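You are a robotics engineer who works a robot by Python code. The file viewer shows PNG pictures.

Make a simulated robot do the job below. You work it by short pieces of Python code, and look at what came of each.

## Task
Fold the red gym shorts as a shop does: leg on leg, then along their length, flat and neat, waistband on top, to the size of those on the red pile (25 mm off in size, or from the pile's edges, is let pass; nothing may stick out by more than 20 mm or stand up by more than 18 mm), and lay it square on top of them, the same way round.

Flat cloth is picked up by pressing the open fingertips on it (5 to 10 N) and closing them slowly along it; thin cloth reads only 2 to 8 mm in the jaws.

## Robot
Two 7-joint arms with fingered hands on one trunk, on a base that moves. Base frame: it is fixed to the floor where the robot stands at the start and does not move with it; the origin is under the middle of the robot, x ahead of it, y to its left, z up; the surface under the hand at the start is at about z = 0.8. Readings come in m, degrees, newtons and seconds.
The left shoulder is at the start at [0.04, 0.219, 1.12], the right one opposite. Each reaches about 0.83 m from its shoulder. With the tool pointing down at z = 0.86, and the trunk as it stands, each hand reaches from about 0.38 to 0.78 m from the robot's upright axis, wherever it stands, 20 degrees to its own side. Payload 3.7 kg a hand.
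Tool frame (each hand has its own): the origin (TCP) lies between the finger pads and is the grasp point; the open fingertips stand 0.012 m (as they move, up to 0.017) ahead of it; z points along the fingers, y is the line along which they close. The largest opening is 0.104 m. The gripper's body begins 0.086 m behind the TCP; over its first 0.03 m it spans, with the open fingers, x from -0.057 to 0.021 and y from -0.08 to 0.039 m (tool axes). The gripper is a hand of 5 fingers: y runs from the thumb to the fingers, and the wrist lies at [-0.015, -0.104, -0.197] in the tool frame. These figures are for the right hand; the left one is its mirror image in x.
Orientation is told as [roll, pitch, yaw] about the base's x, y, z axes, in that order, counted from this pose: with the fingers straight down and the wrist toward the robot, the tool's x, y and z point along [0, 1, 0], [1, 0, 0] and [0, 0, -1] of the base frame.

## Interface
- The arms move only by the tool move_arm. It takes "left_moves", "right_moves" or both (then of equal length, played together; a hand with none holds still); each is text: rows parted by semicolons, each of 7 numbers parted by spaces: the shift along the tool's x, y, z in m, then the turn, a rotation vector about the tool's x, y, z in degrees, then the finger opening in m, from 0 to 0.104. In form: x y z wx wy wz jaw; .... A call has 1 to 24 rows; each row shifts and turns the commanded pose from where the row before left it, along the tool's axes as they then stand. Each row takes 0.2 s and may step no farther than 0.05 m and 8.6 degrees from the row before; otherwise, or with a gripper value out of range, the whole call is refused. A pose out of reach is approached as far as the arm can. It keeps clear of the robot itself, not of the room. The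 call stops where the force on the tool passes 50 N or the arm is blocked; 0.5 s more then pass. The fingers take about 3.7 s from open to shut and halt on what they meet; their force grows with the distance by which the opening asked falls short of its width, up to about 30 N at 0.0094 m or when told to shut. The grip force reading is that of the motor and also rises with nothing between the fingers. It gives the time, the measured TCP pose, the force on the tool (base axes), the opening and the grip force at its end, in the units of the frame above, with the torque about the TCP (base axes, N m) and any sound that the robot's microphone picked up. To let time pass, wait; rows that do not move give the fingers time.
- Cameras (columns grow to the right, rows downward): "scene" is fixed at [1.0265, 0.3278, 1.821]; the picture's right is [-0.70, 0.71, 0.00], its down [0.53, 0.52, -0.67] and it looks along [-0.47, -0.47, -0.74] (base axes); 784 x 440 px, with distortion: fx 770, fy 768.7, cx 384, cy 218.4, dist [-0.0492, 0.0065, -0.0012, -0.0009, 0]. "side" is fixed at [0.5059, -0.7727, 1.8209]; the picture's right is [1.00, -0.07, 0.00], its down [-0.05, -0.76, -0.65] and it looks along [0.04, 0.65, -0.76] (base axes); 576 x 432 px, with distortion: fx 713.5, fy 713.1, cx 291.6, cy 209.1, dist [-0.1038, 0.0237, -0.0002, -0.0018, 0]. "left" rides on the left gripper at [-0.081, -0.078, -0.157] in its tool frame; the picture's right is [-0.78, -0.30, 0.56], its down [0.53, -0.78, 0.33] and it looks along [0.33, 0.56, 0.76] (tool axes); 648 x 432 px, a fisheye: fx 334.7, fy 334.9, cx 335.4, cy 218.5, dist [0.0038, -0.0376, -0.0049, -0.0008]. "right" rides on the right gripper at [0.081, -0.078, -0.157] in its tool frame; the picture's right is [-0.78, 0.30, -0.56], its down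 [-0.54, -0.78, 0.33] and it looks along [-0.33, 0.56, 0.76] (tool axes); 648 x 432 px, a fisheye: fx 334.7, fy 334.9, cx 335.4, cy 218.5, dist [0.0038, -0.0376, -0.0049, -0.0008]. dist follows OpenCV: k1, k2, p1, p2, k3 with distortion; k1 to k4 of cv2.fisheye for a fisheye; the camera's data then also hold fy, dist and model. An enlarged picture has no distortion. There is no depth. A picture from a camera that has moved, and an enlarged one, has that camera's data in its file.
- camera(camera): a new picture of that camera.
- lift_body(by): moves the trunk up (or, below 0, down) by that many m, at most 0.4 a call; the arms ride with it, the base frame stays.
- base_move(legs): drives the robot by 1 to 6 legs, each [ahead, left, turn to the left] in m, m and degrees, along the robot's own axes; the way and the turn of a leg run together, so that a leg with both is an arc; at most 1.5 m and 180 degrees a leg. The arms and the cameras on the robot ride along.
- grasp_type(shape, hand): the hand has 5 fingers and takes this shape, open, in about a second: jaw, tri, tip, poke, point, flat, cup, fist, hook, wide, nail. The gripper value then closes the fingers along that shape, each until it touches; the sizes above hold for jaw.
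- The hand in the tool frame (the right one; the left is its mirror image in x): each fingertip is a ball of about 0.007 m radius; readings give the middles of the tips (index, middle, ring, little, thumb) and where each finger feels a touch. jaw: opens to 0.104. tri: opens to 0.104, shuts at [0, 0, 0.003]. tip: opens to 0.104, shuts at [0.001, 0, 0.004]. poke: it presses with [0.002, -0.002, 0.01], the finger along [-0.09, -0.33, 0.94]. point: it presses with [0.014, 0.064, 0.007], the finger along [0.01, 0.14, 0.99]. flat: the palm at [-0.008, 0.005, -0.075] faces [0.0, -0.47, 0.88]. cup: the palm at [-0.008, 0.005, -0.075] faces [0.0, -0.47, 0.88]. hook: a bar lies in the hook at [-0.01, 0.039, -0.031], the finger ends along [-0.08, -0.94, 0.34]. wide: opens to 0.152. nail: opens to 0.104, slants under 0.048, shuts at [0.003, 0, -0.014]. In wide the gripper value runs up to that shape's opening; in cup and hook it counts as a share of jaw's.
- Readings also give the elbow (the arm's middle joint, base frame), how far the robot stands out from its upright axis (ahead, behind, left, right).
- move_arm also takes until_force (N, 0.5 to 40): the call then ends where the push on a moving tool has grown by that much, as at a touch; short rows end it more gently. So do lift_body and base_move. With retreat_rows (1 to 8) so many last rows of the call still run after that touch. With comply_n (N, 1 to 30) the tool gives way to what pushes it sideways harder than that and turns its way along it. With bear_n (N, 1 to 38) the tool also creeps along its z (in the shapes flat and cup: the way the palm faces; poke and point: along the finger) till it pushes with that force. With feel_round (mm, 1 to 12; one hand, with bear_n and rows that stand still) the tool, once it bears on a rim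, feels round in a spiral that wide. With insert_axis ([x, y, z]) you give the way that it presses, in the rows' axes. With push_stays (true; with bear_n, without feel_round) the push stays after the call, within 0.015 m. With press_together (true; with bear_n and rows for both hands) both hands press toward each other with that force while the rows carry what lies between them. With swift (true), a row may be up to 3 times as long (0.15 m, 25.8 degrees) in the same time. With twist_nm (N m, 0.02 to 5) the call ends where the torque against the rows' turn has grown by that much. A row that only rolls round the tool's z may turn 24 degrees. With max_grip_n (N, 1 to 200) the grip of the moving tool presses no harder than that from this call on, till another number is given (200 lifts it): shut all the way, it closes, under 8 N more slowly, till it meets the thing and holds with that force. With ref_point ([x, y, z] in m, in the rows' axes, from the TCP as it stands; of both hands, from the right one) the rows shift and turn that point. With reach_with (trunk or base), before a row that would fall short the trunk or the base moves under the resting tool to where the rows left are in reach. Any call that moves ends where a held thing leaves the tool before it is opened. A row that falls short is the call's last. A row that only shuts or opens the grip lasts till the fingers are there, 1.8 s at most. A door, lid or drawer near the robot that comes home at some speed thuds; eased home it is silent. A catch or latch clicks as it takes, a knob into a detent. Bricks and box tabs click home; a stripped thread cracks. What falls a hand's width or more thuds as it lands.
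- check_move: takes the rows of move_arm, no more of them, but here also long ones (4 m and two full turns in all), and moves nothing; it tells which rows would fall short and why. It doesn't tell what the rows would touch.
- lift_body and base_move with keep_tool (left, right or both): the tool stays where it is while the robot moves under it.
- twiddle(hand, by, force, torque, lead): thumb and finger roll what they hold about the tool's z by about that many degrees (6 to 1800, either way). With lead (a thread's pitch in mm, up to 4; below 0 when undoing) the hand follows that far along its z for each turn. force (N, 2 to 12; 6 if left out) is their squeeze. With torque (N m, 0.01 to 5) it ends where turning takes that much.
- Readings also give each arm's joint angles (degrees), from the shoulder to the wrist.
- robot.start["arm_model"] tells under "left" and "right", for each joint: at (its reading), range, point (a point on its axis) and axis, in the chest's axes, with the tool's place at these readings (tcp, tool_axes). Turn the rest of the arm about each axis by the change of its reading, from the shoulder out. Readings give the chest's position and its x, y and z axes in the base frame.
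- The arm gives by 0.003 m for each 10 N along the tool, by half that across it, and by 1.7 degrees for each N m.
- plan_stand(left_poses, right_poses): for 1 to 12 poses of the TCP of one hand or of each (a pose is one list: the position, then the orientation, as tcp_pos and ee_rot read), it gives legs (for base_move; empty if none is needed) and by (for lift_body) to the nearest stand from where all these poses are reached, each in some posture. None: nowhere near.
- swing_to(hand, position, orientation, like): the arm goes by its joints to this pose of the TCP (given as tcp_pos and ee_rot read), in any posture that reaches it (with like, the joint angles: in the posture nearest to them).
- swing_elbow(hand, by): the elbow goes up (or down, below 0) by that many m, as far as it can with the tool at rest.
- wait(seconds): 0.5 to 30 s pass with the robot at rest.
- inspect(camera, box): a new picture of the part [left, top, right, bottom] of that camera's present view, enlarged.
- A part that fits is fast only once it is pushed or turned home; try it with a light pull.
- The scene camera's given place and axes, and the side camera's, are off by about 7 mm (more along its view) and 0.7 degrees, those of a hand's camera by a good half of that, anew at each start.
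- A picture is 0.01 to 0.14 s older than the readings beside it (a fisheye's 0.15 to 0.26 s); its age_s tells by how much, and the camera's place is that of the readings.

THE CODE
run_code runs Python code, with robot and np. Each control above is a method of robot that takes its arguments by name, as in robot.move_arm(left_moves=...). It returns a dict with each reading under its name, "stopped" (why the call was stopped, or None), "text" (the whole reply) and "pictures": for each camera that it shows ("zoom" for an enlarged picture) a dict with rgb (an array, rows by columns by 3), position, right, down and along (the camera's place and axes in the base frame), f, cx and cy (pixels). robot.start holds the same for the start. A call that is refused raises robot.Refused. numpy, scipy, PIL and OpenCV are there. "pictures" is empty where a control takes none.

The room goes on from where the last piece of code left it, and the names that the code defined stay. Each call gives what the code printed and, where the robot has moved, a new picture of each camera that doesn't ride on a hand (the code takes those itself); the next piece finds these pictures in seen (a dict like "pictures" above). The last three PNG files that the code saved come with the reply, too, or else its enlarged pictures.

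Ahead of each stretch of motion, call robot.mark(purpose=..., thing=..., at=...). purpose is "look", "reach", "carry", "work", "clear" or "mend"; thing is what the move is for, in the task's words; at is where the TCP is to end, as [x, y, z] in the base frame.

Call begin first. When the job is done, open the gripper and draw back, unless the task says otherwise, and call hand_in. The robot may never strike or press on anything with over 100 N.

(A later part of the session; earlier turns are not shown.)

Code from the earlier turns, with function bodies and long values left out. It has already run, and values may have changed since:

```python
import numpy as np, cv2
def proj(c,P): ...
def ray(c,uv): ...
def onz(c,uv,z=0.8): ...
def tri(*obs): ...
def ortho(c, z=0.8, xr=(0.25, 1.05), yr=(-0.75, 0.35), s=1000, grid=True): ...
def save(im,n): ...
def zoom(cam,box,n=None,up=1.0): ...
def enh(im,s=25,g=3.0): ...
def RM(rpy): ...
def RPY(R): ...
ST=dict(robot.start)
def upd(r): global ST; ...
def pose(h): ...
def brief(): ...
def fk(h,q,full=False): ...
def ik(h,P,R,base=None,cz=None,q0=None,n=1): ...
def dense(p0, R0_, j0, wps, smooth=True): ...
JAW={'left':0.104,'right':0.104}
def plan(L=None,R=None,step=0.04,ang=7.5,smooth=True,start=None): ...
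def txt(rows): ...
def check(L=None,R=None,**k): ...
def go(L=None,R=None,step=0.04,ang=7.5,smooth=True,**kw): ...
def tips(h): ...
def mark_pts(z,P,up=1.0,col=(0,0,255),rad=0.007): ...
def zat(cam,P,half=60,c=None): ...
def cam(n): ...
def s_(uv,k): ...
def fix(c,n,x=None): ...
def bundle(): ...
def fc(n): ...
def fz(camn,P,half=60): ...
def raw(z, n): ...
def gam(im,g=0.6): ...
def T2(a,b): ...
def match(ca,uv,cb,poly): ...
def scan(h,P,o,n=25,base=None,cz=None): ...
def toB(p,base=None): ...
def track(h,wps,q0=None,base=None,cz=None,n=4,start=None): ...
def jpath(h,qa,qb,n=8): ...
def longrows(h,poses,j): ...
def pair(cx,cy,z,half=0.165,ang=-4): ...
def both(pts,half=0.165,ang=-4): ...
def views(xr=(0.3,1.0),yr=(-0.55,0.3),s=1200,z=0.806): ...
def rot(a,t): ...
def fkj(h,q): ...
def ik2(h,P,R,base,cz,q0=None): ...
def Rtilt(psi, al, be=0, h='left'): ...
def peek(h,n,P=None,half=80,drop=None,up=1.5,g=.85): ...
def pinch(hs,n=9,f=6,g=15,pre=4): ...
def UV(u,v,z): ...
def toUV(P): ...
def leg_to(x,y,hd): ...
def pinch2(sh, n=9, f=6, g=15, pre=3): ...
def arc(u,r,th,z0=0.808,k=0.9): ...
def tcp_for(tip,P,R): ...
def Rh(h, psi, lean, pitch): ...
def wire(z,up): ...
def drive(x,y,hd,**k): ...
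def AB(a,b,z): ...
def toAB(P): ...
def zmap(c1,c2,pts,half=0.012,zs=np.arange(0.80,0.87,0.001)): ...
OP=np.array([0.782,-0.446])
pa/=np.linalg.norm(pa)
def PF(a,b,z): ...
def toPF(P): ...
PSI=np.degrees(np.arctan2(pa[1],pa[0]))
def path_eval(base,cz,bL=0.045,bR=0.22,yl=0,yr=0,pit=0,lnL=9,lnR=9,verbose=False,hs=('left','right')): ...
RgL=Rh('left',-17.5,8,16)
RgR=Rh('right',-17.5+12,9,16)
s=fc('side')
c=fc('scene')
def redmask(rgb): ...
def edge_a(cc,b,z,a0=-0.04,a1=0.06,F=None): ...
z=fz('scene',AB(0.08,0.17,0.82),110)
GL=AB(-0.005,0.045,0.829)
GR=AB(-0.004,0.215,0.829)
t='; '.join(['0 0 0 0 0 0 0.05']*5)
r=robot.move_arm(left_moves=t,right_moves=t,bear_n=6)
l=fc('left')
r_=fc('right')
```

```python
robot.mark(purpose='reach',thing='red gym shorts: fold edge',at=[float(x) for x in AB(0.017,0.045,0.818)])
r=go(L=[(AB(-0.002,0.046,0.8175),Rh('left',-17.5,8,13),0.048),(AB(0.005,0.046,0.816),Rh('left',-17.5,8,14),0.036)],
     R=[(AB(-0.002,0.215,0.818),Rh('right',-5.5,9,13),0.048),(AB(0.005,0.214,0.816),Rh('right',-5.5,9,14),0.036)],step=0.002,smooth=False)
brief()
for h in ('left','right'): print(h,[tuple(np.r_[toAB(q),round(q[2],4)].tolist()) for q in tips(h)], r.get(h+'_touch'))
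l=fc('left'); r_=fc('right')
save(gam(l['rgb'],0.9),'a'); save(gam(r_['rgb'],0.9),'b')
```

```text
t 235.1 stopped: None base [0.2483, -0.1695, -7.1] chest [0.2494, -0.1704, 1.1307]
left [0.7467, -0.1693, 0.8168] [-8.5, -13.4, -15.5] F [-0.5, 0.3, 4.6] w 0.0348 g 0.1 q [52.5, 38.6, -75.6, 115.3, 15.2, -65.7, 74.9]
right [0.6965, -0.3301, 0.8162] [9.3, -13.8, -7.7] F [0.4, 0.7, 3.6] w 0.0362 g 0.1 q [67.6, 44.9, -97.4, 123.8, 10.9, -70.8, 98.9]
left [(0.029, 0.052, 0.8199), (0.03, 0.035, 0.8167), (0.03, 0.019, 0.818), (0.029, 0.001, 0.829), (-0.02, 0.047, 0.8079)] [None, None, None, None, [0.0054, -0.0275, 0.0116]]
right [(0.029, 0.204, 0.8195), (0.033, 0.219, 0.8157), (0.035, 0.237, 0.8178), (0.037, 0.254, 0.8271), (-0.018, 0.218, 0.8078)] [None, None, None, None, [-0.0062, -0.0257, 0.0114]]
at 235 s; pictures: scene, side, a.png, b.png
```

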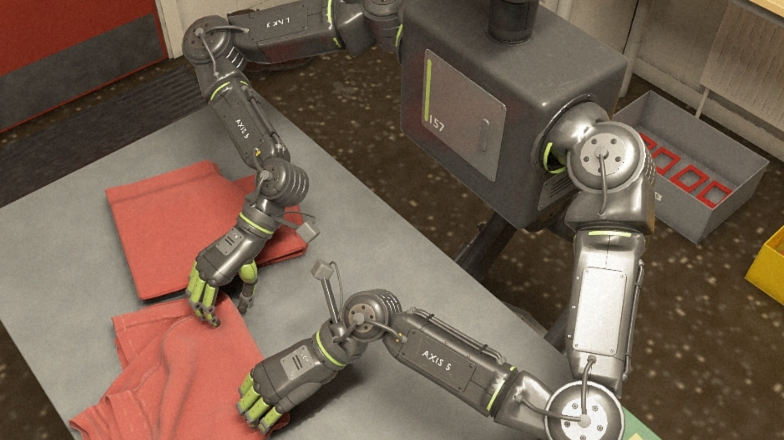

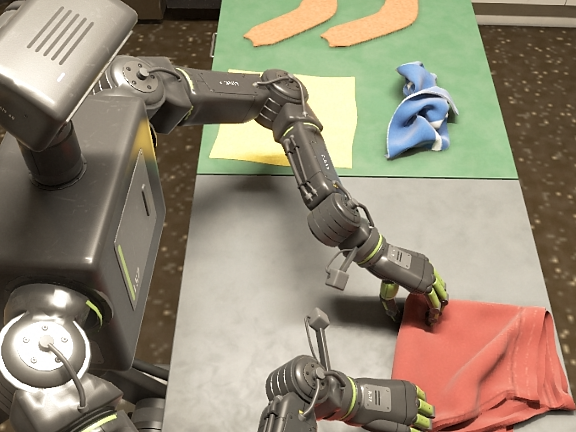

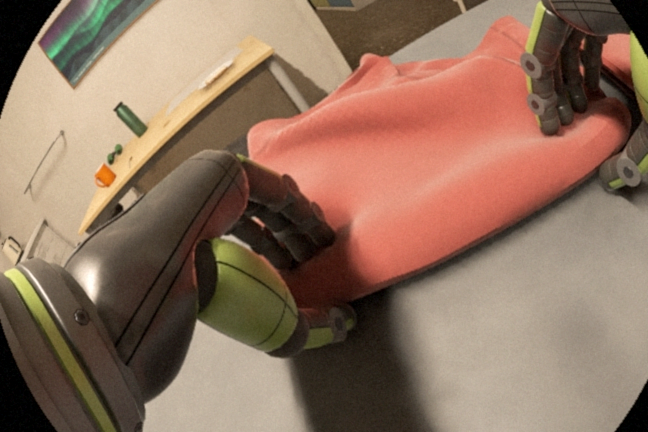

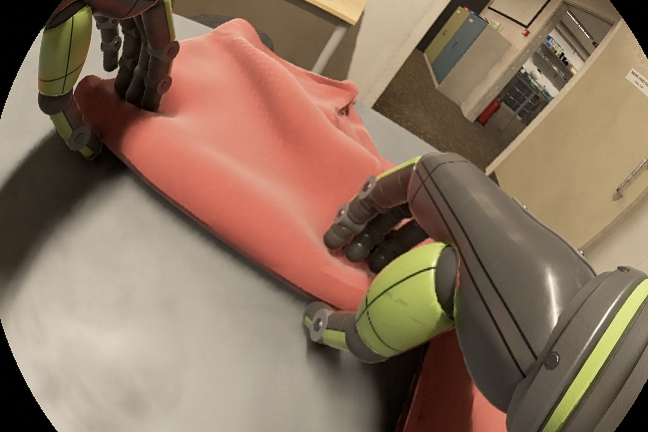

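```python
r=go(L=[(AB(0.0125,0.046,0.8142),Rh('left',-17.5,8,16),0.02)],
     R=[(AB(0.0125,0.2125,0.814),Rh('right',-5.5,9,16),0.02)],step=0.0016,smooth=False)
brief()
for h in ('left','right'): print(h,[tuple(np.r_[toAB(q),round(q[2],4)].tolist()) for q in tips(h)], r.get(h+'_touch'))
l=fc('left'); r_=fc('right')
save(gam(l['rgb'],0.8),'a'); save(gam(r_['rgb'],0.8),'b')
```

```text
t 236.8 stopped: None base [0.2483, -0.1695, -7.1] chest [0.2484, -0.1703, 1.1308]
left [0.7536, -0.1709, 0.8146] [-8.2, -16.3, -15.1] F [-1.4, 0.3, 5.3] w 0.0204 g 6.9 q [51.1, 38.1, -75.6, 114.4, 10.5, -64.5, 76.2]
right [0.7035, -0.3292, 0.8168] [9.3, -15.9, -8.3] F [-0.3, 0.9, 7.6] w 0.0192 g 4.1 q [66.7, 44.2, -97.2, 122.8, 8.1, -71.1, 99.8]
left [(0.028, 0.051, 0.8168), (0.027, 0.034, 0.8156), (0.025, 0.017, 0.8144), (0.022, 0.001, 0.825), (0.003, 0.047, 0.8108)] None
right [(0.026, 0.204, 0.8191), (0.03, 0.219, 0.8175), (0.032, 0.236, 0.8152), (0.032, 0.253, 0.8255), (0.002, 0.212, 0.812)] None
at 237 s; pictures: scene, side, a.png, b.png
```

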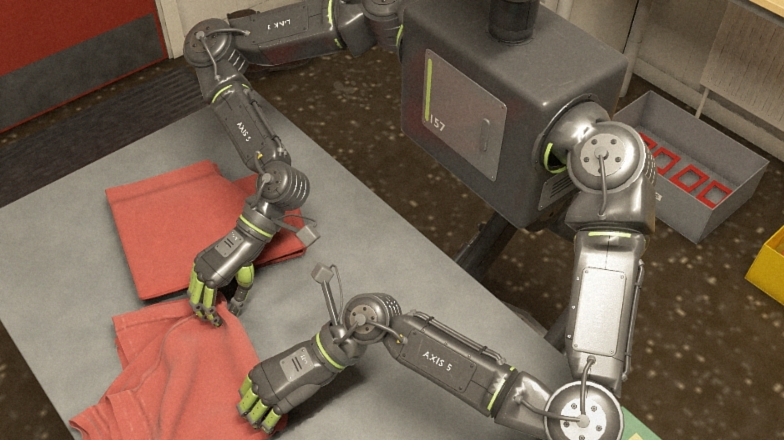

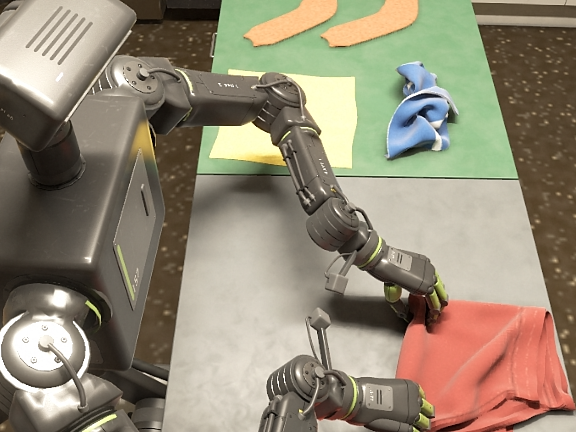

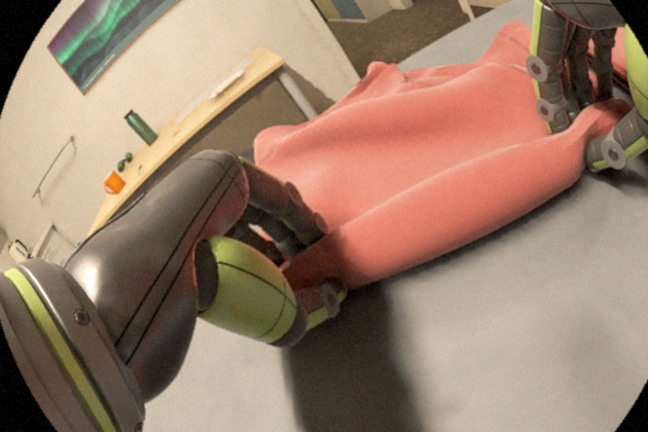

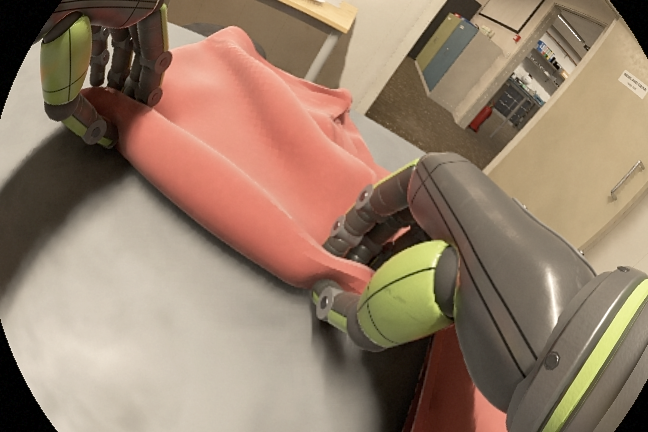

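```python
t='0 0.001 0 0 0 0 0.012; 0 0.001 0 0 0 0 0.006; 0 0 0 0 0 0 0; 0 0 0 0 0 0 0'
r=robot.move_arm(left_moves=t,right_moves=t,max_grip_n=16); upd(r); JAW['left']=JAW['right']=0.0
brief()
robot.mark(purpose='carry',thing='red gym shorts: folded packet onto the red pile',at=[float(x) for x in PF(0.04,0.13,0.85)])
r=go(L=[(AB(0.018,0.046,0.84),Rh('left',-17.5,8,16),None),(AB(0.035,0.046,0.90),Rh('left',-17.5,8,14),None)],
     R=[(AB(0.018,0.2125,0.84),Rh('right',-5.5,9,16),None),(AB(0.035,0.2125,0.90),Rh('right',-5.5,9,14),None)],step=0.012)
brief()
l=fc('left'); r_=fc('right')
save(gam(l['rgb'],0.8),'a'); save(gam(r_['rgb'],0.8),'b')
z=fz('scene',AB(0.1,0.17,0.85),120); save(z['rgb'],'c')
```

```text
t 238.7 stopped: None base [0.2483, -0.1695, -7.0] chest [0.2483, -0.1701, 1.1308]
left [0.7557, -0.1713, 0.8158] [-8.2, -16.3, -15.0] F [-1.5, 1.1, 5.9] w 0.0124 g 16.2 q [51.3, 37.9, -75.5, 114.1, 10.7, -64.5, 75.9]
right [0.7052, -0.3292, 0.8166] [9.4, -15.9, -8.3] F [-0.4, 1.2, 7.6] w 0.0132 g 15.9 q [66.7, 44.1, -97.1, 122.4, 8.2, -70.8, 99.7]
t 240.7 stopped: None base [0.2483, -0.1695, -7.1] chest [0.2506, -0.1709, 1.1303]
left [0.7765, -0.1793, 0.8971] [-8.1, -13.9, -15.7] F [-0.2, -0.1, -0.9] w 0.0084 g 7.3 q [62.4, 36.4, -70.8, 114.7, 27.4, -71.6, 69.3]
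right [0.7265, -0.338, 0.8973] [9.5, -13.5, -7.9] F [0.2, 0.5, 0.5] w 0.0108 g 15.5 q [78.1, 46.1, -91.0, 124.2, 27.4, -72.0, 91.3]
at 241 s; pictures: scene, side, a.png, b.png, c.png
```

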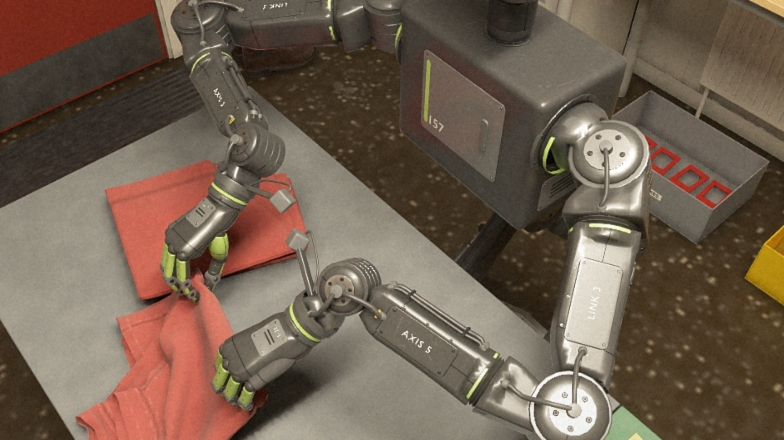

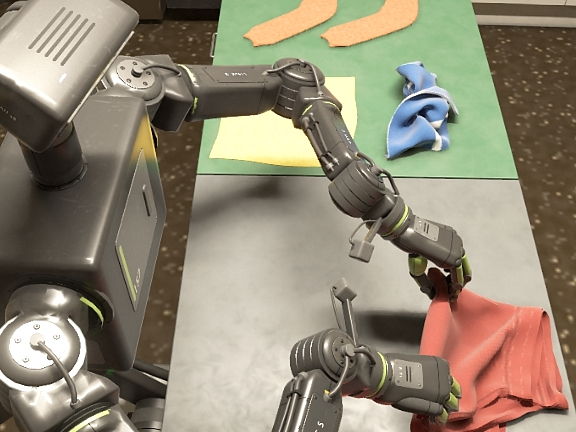

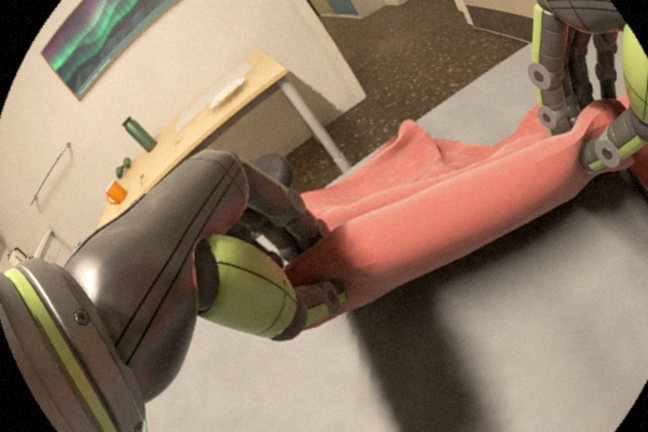

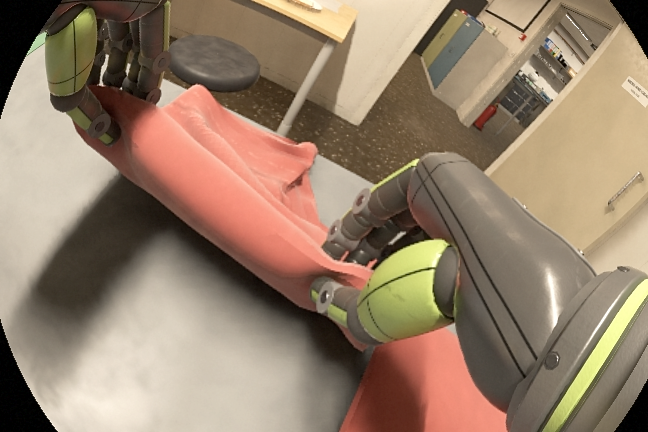

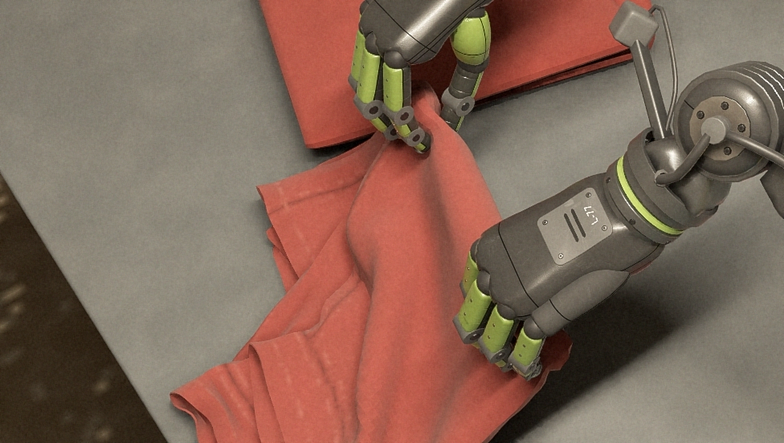

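```python
r=robot.wait(seconds=0.5); upd(r); brief()
for h in ('left','right'):
    P,R=pose(h); R=R if np.shape(R)==(3,3) else RM(R)
    print(h,np.round((tips(h)-P)@R,4).tolist())
za=fz('right',pose('left')[0],45); save(gam(za['rgb'],0.7),'a')
zb=fz('side',pose('left')[0]+[0,0,-0.02],45); save(gam(zb['rgb'],0.7),'b')
zc=fz('scene',pose('left')[0]+[0,0.02,-0.03],50); save(gam(zc['rgb'],0.7),'c')
```

```text
t 242.7 stopped: None base [0.2483, -0.1695, -7.1] chest [0.2506, -0.1709, 1.1303]
left [0.7764, -0.1794, 0.8968] [-8.1, -13.9, -15.7] F [-0.1, -0.2, -1.0] w 0.0084 g 7.5 q [62.4, 36.4, -70.8, 114.7, 27.4, -71.6, 69.3]
right [0.7265, -0.338, 0.897] [9.5, -13.5, -7.9] F [0.2, 0.6, 0.5] w 0.0108 g 15.8 q [78.0, 46.1, -91.0, 124.2, 27.3, -72.0, 91.3]
left [[-0.0056, 0.012, 0.0041], [0.0111, 0.0098, 0.0025], [0.0283, 0.007, 0.0011], [0.0423, 0.008, -0.0118], [-0.0013, -0.0104, 0.0021]]
right [[0.0066, 0.0125, 0.0025], [-0.0109, 0.0131, 0.0033], [-0.0269, 0.0124, 0.0001], [-0.0431, 0.0095, -0.0119], [0.0024, -0.009, 0.0025]]
at 243 s; pictures: scene, side, a.png, b.png, c.png
```

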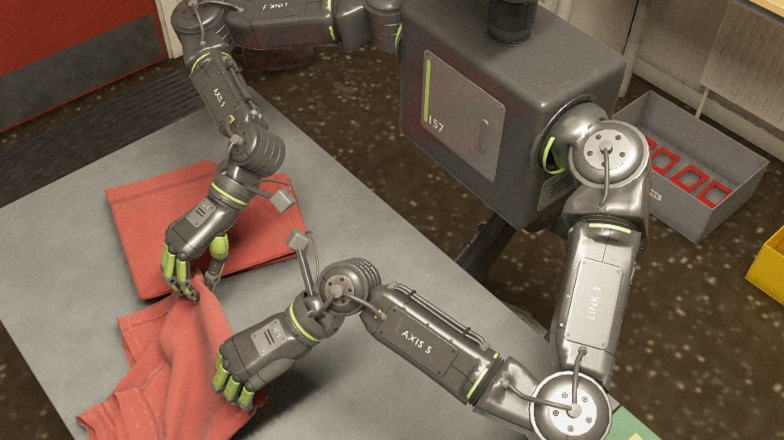

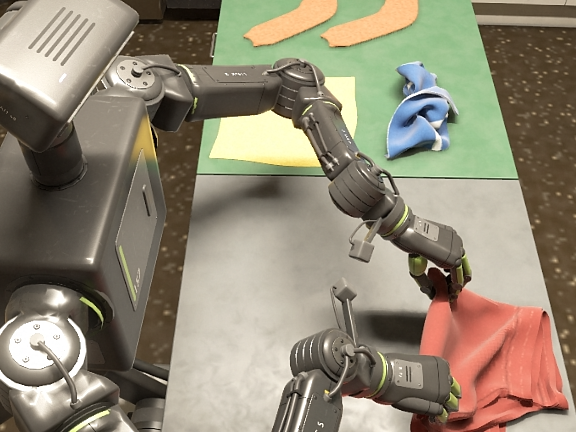

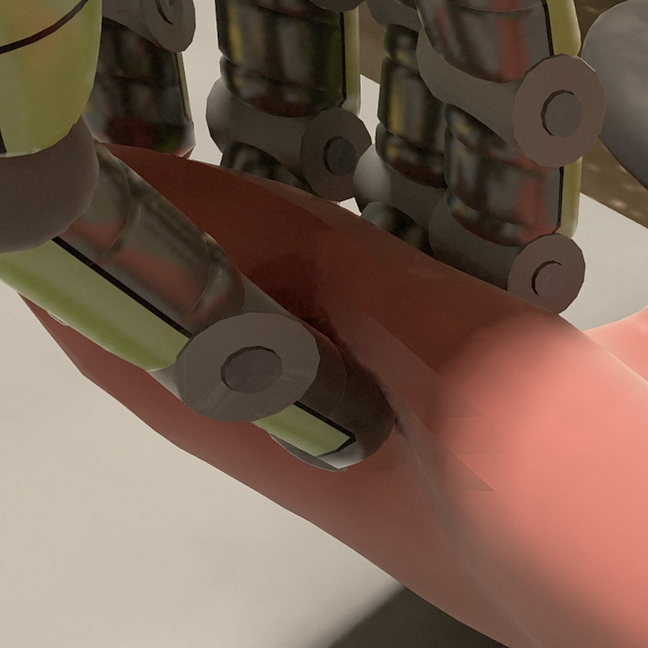

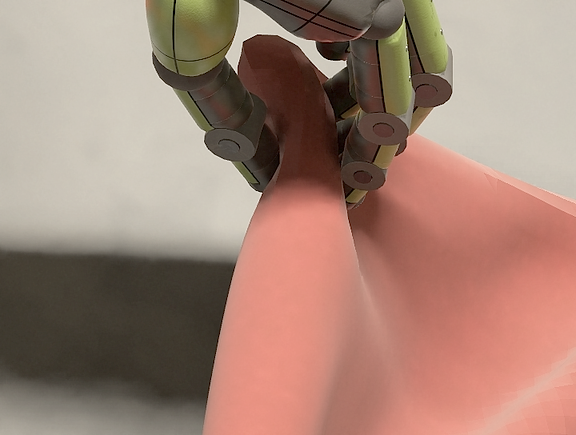

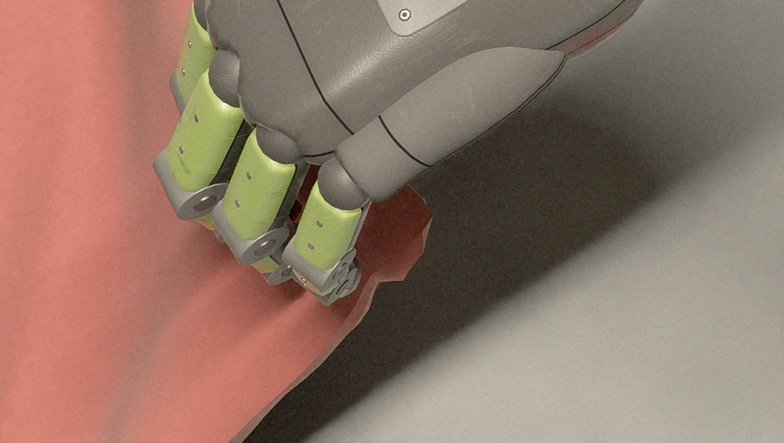

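```python
r=go(L=[(AB(0.06,0.045,0.96),Rh('left',-17.5,8,9),None),(AB(0.075,0.044,1.02),Rh('left',-17.5,8,5),None)],
     R=[(AB(0.06,0.213,0.96),Rh('right',-4,10,9),None),(AB(0.075,0.214,1.02),Rh('right',-2,11,5),None)],step=0.018)
brief()
r=robot.lift_body(by=0.075); upd(r); brief()
l=fc('left'); r_=fc('right')
save(gam(l['rgb'],0.8),'a'); save(gam(r_['rgb'],0.8),'b')
z=fz('scene',AB(0.075,0.15,0.97),130); save(z['rgb'],'c')
```

```text
t 245.5 stopped: None base [0.2483, -0.1695, -7.1] chest [0.2513, -0.1711, 1.1303]
left [0.815, -0.1875, 1.0199] [-8.0, -4.6, -16.7] F [-0.5, -1.2, -1.4] w 0.008 g 11.4 q [81.2, 29.1, -64.1, 98.4, 54.9, -81.9, 55.6]
right [0.7634, -0.3507, 1.0201] [10.9, -5.0, -2.9] F [0.8, 1.6, -0.4] w 0.0108 g 15.8 q [96.2, 45.1, -84.1, 109.9, 64.4, -69.6, 68.1]
t 247.1 stopped: None base [0.2484, -0.1695, -7.1] chest [0.2523, -0.1711, 1.2049]
left [0.8157, -0.188, 1.0945] [-8.1, -4.6, -16.7] F [-0.3, -0.9, -1.3] w 0.0032 g 7.2 q [81.3, 29.1, -64.1, 98.4, 54.9, -82.0, 55.6]
right [0.7633, -0.3506, 1.0941] [10.9, -5.0, -2.9] F [0.0, 0.9, 0.0] w 0.0106 g 15.5 q [95.7, 45.1, -83.5, 110.1, 64.2, -70.0, 68.1]
at 248 s; pictures: scene, side, a.png, b.png, c.png
```

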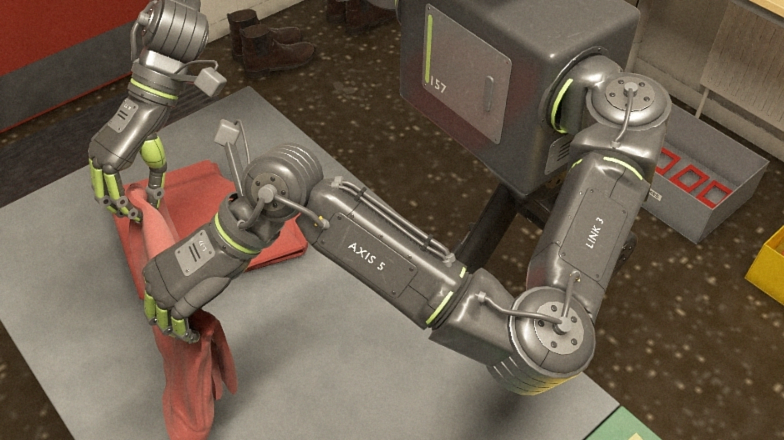

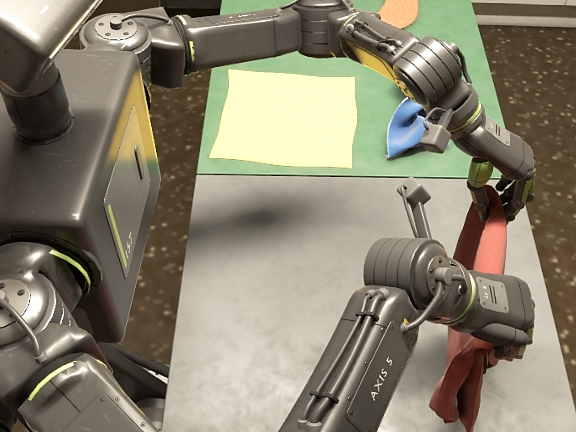

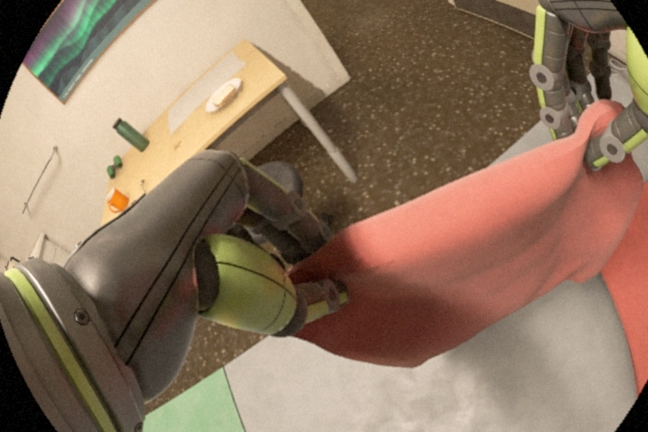

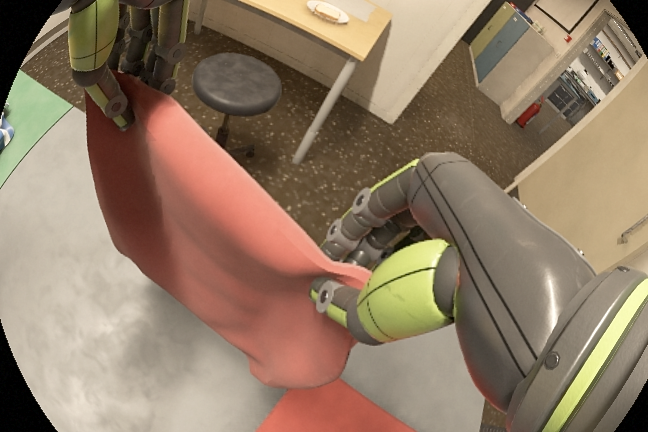

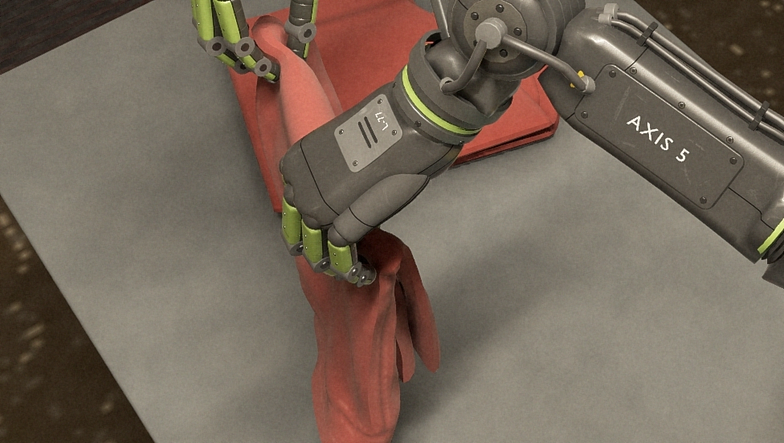

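```python
for h in ('left','right'):
    P,R=pose(h); R=R if np.shape(R)==(3,3) else RM(R)
    print(h,np.round((tips(h)-P)@R,4).tolist())
za=fz('right',pose('left')[0]+[0,0,-0.01],55); save(gam(za['rgb'],0.7),'a')
zb=fz('side',AB(0.06,0.15,0.95),140); save(gam(zb['rgb'],0.7),'b')
zc=fz('scene',pose('left')[0]+[0,0.02,-0.12],75); save(gam(zc['rgb'],0.7),'c')
```

```text
left [[-0.0059, 0.0117, 0.0046], [0.0106, 0.0091, 0.0041], [0.0281, 0.0048, 0.0014], [0.0424, 0.005, -0.012], [-0.0015, -0.0114, 0.003]]
right [[0.0066, 0.0125, 0.0025], [-0.0108, 0.012, 0.0033], [-0.0279, 0.0099, -0.0014], [-0.0431, 0.0095, -0.0119], [0.0024, -0.009, 0.0025]]
at 250 s; pictures: a.png, b.png, c.png
```

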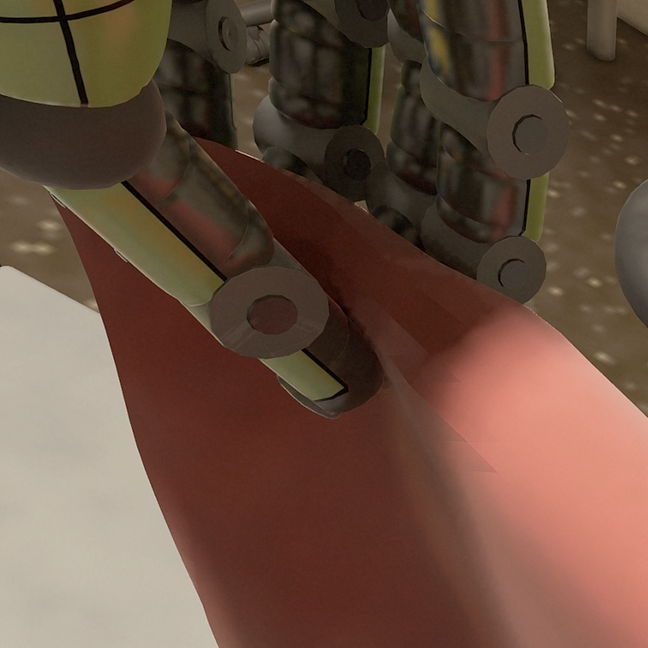

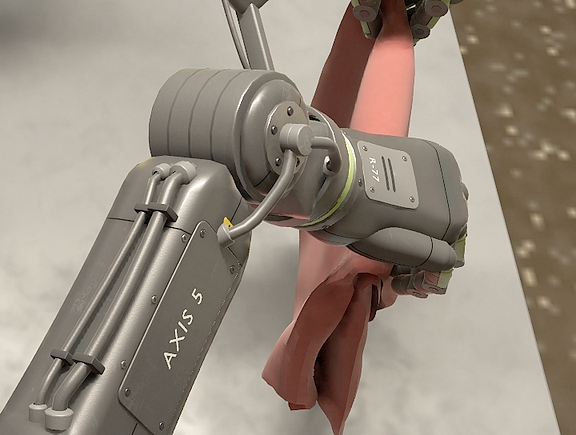

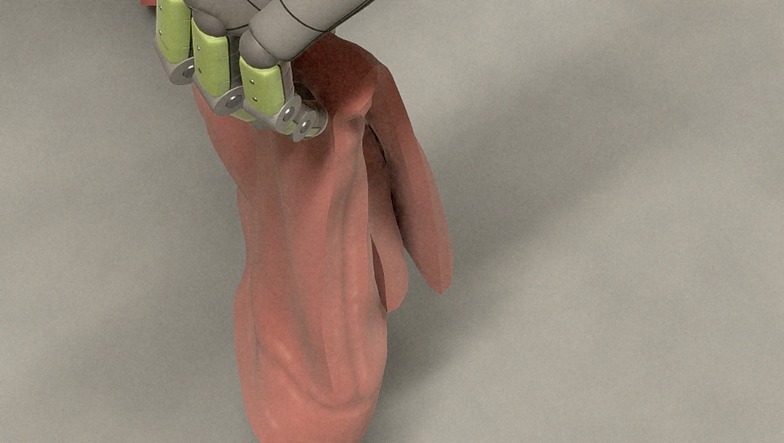

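```python
SEP=0.170
def two(M,psi,z,pitch,yr=20,lnL=8,lnR=12,sep=None):
    sep=sep or SEP
    e=np.array([np.sin(np.radians(psi)),-np.cos(np.radians(psi))])
    pl=np.array(M[:2])-e*sep/2; pr=np.array(M[:2])+e*sep/2
    return (np.array([pl[0],pl[1],z]),Rh('left',psi,lnL,pitch),None),(np.array([pr[0],pr[1],z]),Rh('right',psi+yr,lnR,pitch),None)
BT=(0.25,-0.155,-54.0)
bn=ST['robot x, y, heading']; print(bn)
def tonow(P,psi):
    d=np.radians(bn[2]-BT[2]); v=np.array(P[:2])-BT[:2]
    return np.array(bn[:2])+np.array([[np.cos(d),-np.sin(d)],[np.sin(d),np.cos(d)]])@v, psi+bn[2]-BT[2]
M0=(pose('left')[0]+pose('right')[0])/2
M1,ps1=tonow(PF(0.265,0.131,0),PSI); print(M0,M1,ps1)
W=[]
for f in (0.25,0.5,0.75,1.0):
    W.append(two(M0[:2]+(M1-M0[:2])*f,-17.8+(ps1+17.8)*f,1.094+0.016*min(1,2*f),5,yr=15.5+4.5*f,lnR=11+f))
W2=list(W)
for a_,z_,p_ in ((0.255,1.06,5),(0.15,0.955,5),(0.03,0.85,5),(-0.03,0.85,0)):
    Mx,px=tonow(PF(a_,0.131,0),PSI); W2.append(two(Mx,px,z_,p_))
o=check(L=[w[0] for w in W2],R=[w[1] for w in W2])
```

```text
[0.2484, -0.1695, -7.1]
[ 0.7895 -0.2693  1.0943] [ 0.82644917 -0.27549032] -63.293715807480126
17 rows: every row is in reach
left fingertips at the last pose, as now bent (base frame): [[0.769, 0.014, 0.847], [0.783, 0.023, 0.845], [0.796, 0.035, 0.846], [0.811, 0.042, 0.857], [0.763, 0.036, 0.848]]
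right fingertips at the last pose, as now bent (base frame): [[0.63, -0.054, 0.849], [0.619, -0.066, 0.845], [0.605, -0.077, 0.845], [0.593, -0.089, 0.853], [0.612, -0.042, 0.849]]
at 250 s; pictures: scene, side
```

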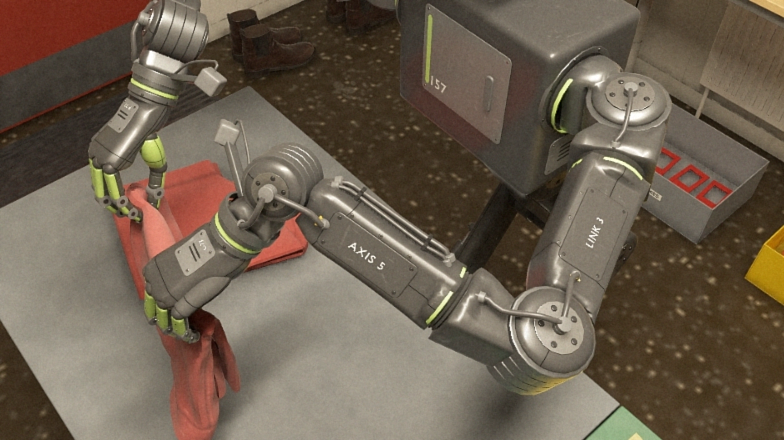

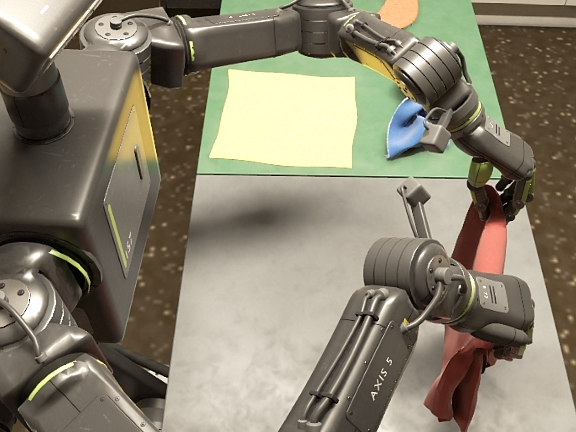

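```python
print('floor box corner',onz(c,(698,243),0.0), onz(c,(660,200),0.0))
r=go(L=[w[0] for w in W],R=[w[1] for w in W],step=0.02,ang=4.0)
brief()
z=fz('side',np.r_[M1,0.97],150); save(gam(z['rgb'],0.8),'a')
z=fz('scene',np.r_[M1,0.97],150); save(gam(z['rgb'],0.8),'b')
r=drive(*BT)
brief()
for h in ('left','right'): print(h,toPF(pose(h)[0]))
z=fz('scene',PF(0.2,0.14,0.95),140); save(gam(z['rgb'],0.8),'c')
```

```text
floor box corner [-7.64526470e-01 -4.42897113e-02  2.22044605e-16] [-0.84174717 -0.22765476  0.        ]
t 253.2 stopped: None base [0.2483, -0.1695, -7.1] chest [0.2526, -0.1713, 1.2056]
left [0.9029, -0.2372, 1.1109] [-8.2, -4.9, -62.8] F [-1.3, -0.8, -1.2] w 0.0004 g 9.6 q [88.9, 6.5, -54.6, 36.2, 86.9, -75.7, -27.9]
right [0.7505, -0.3133, 1.1108] [11.9, -4.9, -44.4] F [1.4, 0.7, 0.4] w 0.0106 g 16.1 q [102.0, 25.4, -87.3, 108.0, 59.7, -104.3, 116.8]
t 256.2 stopped: None base [0.251, -0.1542, -55.6] chest [0.2518, -0.1606, 1.2056]
left [0.6359, -0.6894, 1.1109] [-8.1, -4.9, -110.9] F [-1.7, 0.8, -1.1] w 0.0 g 16.0 q [88.9, 6.6, -54.7, 36.3, 86.8, -75.6, -27.7]
right [0.4771, -0.6263, 1.1113] [11.9, -4.9, -92.5] F [1.8, -0.2, -0.2] w 0.0102 g 16.0 q [101.9, 25.5, -87.2, 108.0, 59.7, -104.1, 116.6]
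left [0.279 0.053]
right [0.274 0.224]
at 256 s; pictures: scene, side, a.png, b.png, c.png
```

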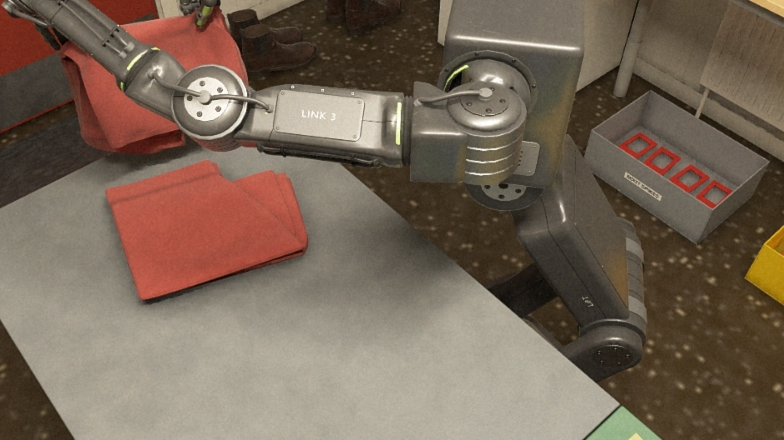

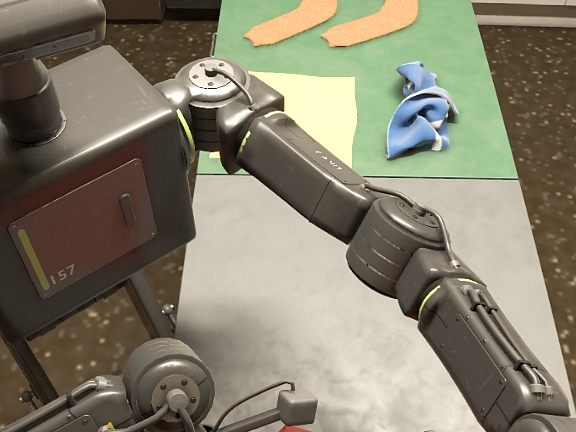

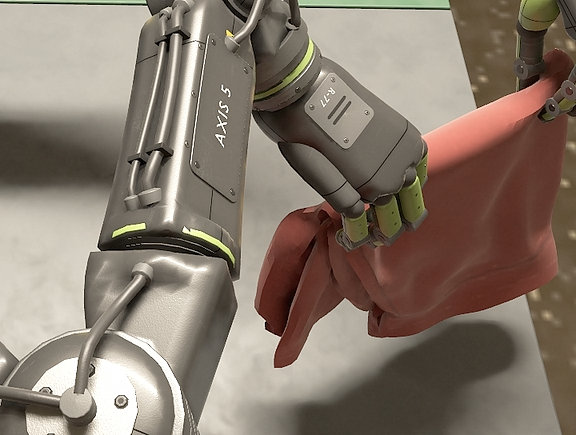

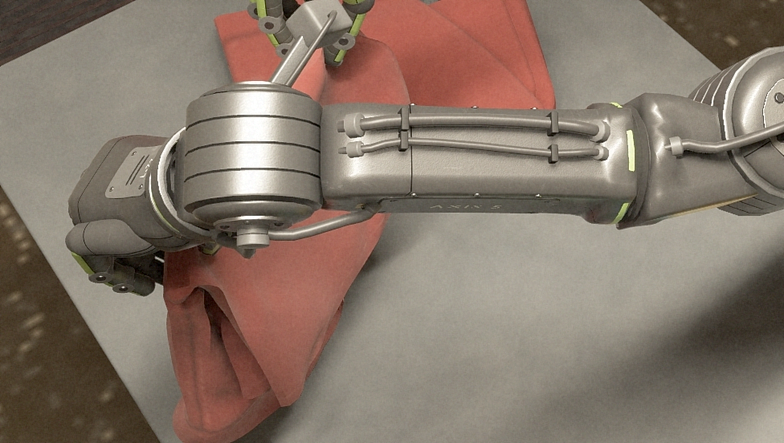

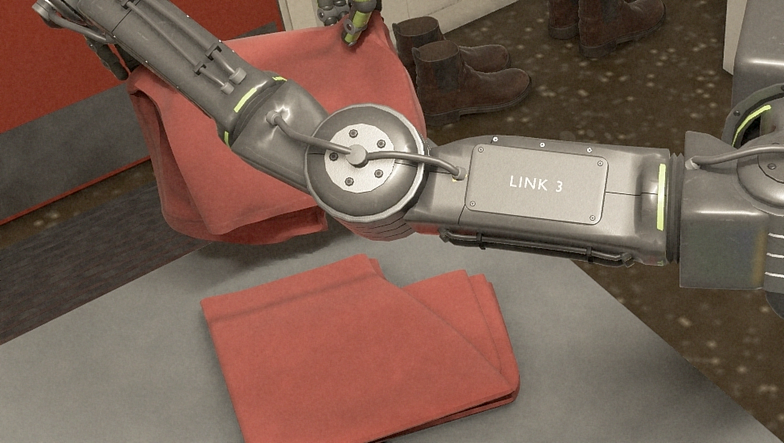

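```python
for h in ('left','right'):
    P,R=pose(h); R=R if np.shape(R)==(3,3) else RM(R)
    print(h,np.round((tips(h)-P)@R,4).tolist())
l=fc('left'); r_=fc('right'); c=fc('scene')
save(gam(l['rgb'],0.8),'a'); save(gam(r_['rgb'],0.8),'b')
zc=fz('scene',PF(0.27,0.12,0.97),100); save(gam(zc['rgb'],0.8),'c')
def on_a(cc,uv,a):
    p0=cc['position']; p1=onz(cc,uv,0.8); d=np.array(p1)-p0
    t=(a-(np.array(p0[:2])-OP)@pa)/(d[:2]@pa); P=p0+t*d
    return np.r_[toPF(P),round(P[2],3)]
for n,uv in [('top left',(61,50)),('edge mid',(73,100)),('band left',(80,138)),('bottom',(110,152)),('bottom',(150,155)),('band right',(187,143)),('top right',(222,10))]:
    print(n,on_a(c,uv,0.28))
```

```text
left [[-0.0052, 0.0103, 0.0048], [0.0114, 0.0066, 0.004], [0.0272, 0.0031, 0.0015], [0.0419, 0.0025, -0.0121], [-0.0031, -0.0102, 0.0043]]
right [[0.0059, 0.0117, 0.0046], [-0.0116, 0.0132, 0.0034], [-0.0279, 0.0099, -0.0014], [-0.0431, 0.0095, -0.0119], [0.0012, -0.0088, 0.0016]]
top left [0.28  0.01  1.115]
edge mid [2.80e-01 1.00e-03 1.02e+00]
band left [ 0.28  -0.01   0.942]
bottom [0.28  0.029 0.894]
bottom [0.28  0.093 0.862]
band right [0.28  0.161 0.864]
top right [0.28  0.266 1.115]
at 259 s; pictures: a.png, b.png, c.png
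```

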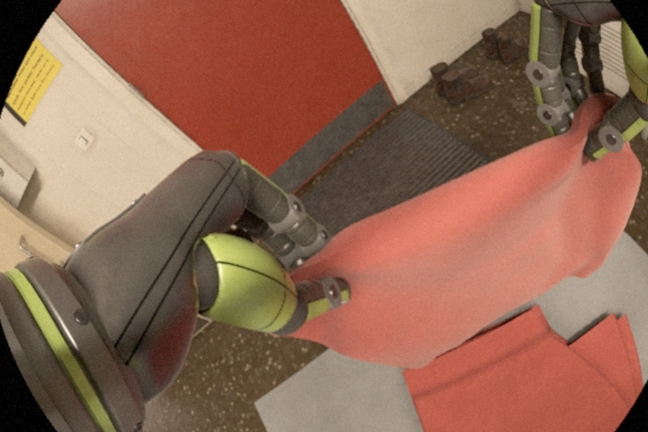

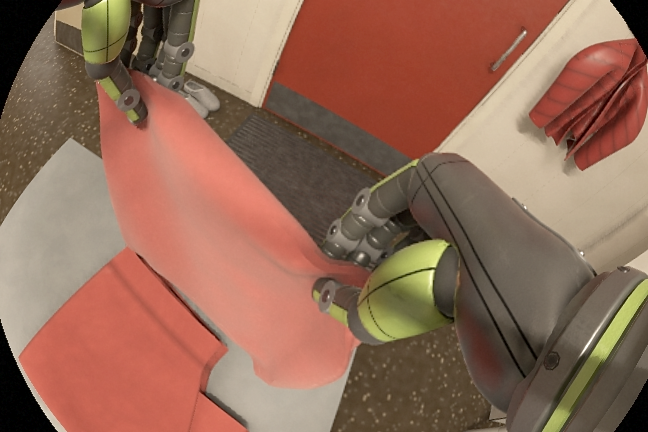

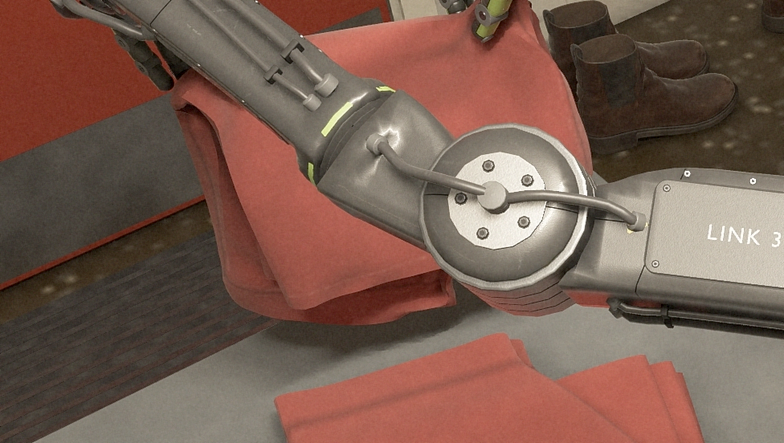

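```python
BM=0.128
def wp(a_,z_,p_,dpsi=0,**k): return two(PF(a_,BM,0),PSI+dpsi,z_,p_,**k)
W=[wp(0.305,1.09,15),wp(0.312,1.06,21),wp(0.285,1.02,21),wp(0.24,0.985,20)]
W2=W+[wp(0.16,0.94,15),wp(0.09,0.895,10),wp(0.032,0.85,6,-3),wp(-0.03,0.85,0,-3)]
o=check(L=[w[0] for w in W2],R=[w[1] for w in W2])
if 'every row is in reach' in o['text']:
    r=go(L=[w[0] for w in W],R=[w[1] for w in W],step=0.015,ang=4.0)
    brief()
    l=fc('left'); r_=fc('right'); c=fc('scene')
    save(gam(l['rgb'],0.8),'a'); save(gam(r_['rgb'],0.8),'b')
    zc=fz('scene',PF(0.22,0.14,0.88),110); save(gam(zc['rgb'],0.8),'c')
```

```text
13 rows: every row is in reach
left fingertips at the last pose, as now bent (base frame): [[0.74, -0.414, 0.845], [0.757, -0.417, 0.844], [0.773, -0.42, 0.845], [0.788, -0.426, 0.855], [0.75, -0.396, 0.846]]
right fingertips at the last pose, as now bent (base frame): [[0.601, -0.352, 0.847], [0.583, -0.352, 0.844], [0.566, -0.348, 0.845], [0.549, -0.346, 0.852], [0.596, -0.331, 0.848]]
t 261.6 stopped: None base [0.2509, -0.1543, -55.6] chest [0.2524, -0.1592, 1.2066]
left [0.6596, -0.6552, 0.984] [-8.3, -19.8, -107.5] F [-0.8, 0.2, -0.3] w 0.0 g 7.3 q [62.8, 23.4, -49.7, 64.2, 87.7, -54.2, -30.4]
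right [0.5003, -0.5973, 0.9846] [12.6, -19.6, -94.6] F [1.2, 0.1, 0.8] w 0.0086 g 15.9 q [88.8, 13.1, -103.6, 109.0, 35.6, -110.1, 134.5]
at 262 s; pictures: scene, side, a.png, b.png, c.png
```

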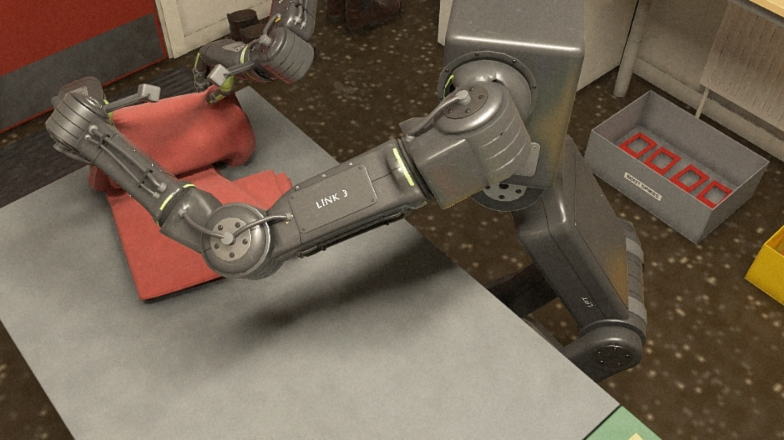

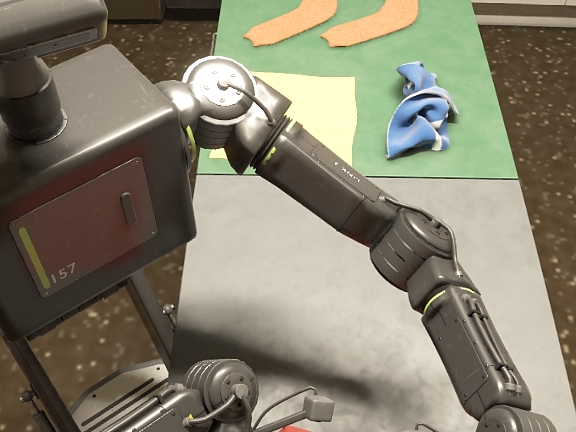

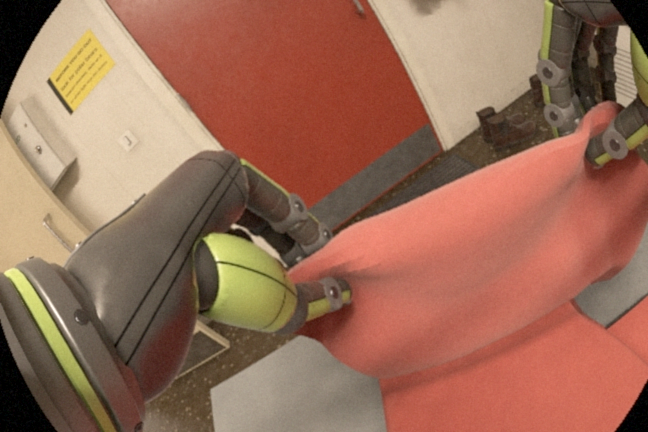

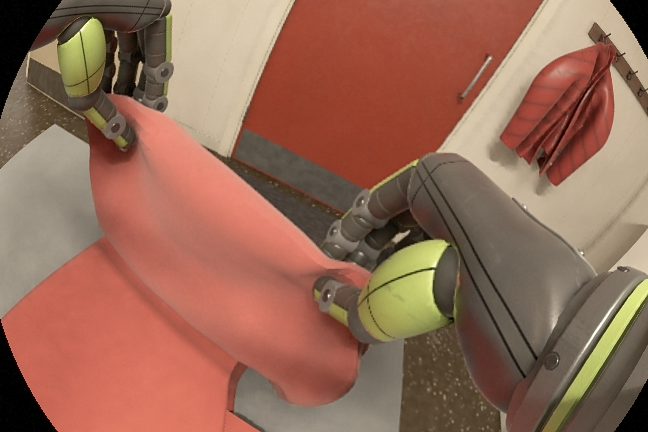

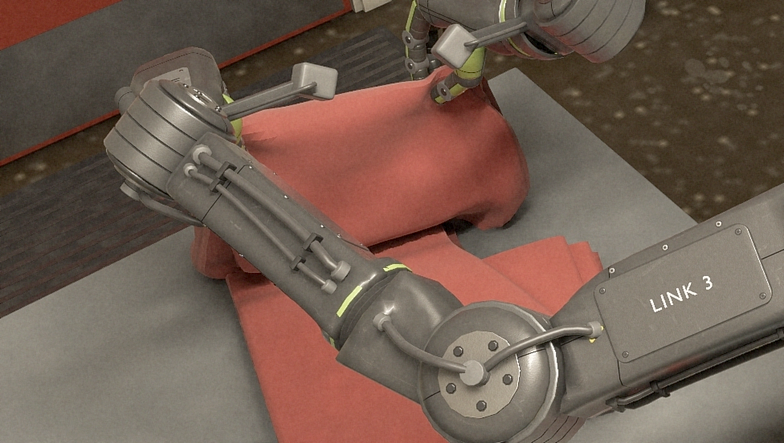

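```python
W=[wp(0.165,0.94,16),wp(0.10,0.895,11,-1)]
r=go(L=[w[0] for w in W],R=[w[1] for w in W],step=0.015,ang=4.0)
brief()
for h in ('left','right'):
    P,R=pose(h); R=R if np.shape(R)==(3,3) else RM(R)
    print(h,toPF(P),np.round((tips(h)-P)@R,4).tolist())
l=fc('left'); r_=fc('right'); c=fc('scene')
save(gam(l['rgb'],0.8),'a'); save(gam(r_['rgb'],0.8),'b')
zc=fz('scene',PF(0.17,0.14,0.85),110); save(gam(zc['rgb'],0.8),'c')
```

```text
t 265.7 stopped: None base [0.2509, -0.1543, -55.6] chest [0.2532, -0.1581, 1.2054]
left [0.7051, -0.5267, 0.8954] [-8.5, -11.1, -109.3] F [-0.4, -0.1, -0.4] w 0.0 g 7.1 q [49.5, 39.9, -48.0, 77.8, 90.9, -57.7, -35.2]
right [0.5479, -0.4643, 0.8954] [12.3, -10.9, -93.5] F [0.6, -0.3, 0.8] w 0.0086 g 15.7 q [70.3, -4.4, -100.1, 98.3, 29.3, -115.5, 138.9]
left [0.102 0.044] [[-0.0061, 0.0104, 0.0048], [0.0106, 0.0083, 0.0033], [0.0263, 0.0025, 0.0004], [0.0419, 0.0025, -0.0121], [-0.0034, -0.0109, 0.0052]]
right [0.098 0.213] [[0.0059, 0.0114, 0.004], [-0.0113, 0.0121, 0.0041], [-0.0279, 0.0099, -0.0014], [-0.0422, 0.0081, -0.0115], [0.0008, -0.0075, 0.0016]]
at 266 s; pictures: scene, side, a.png, b.png, c.png
```

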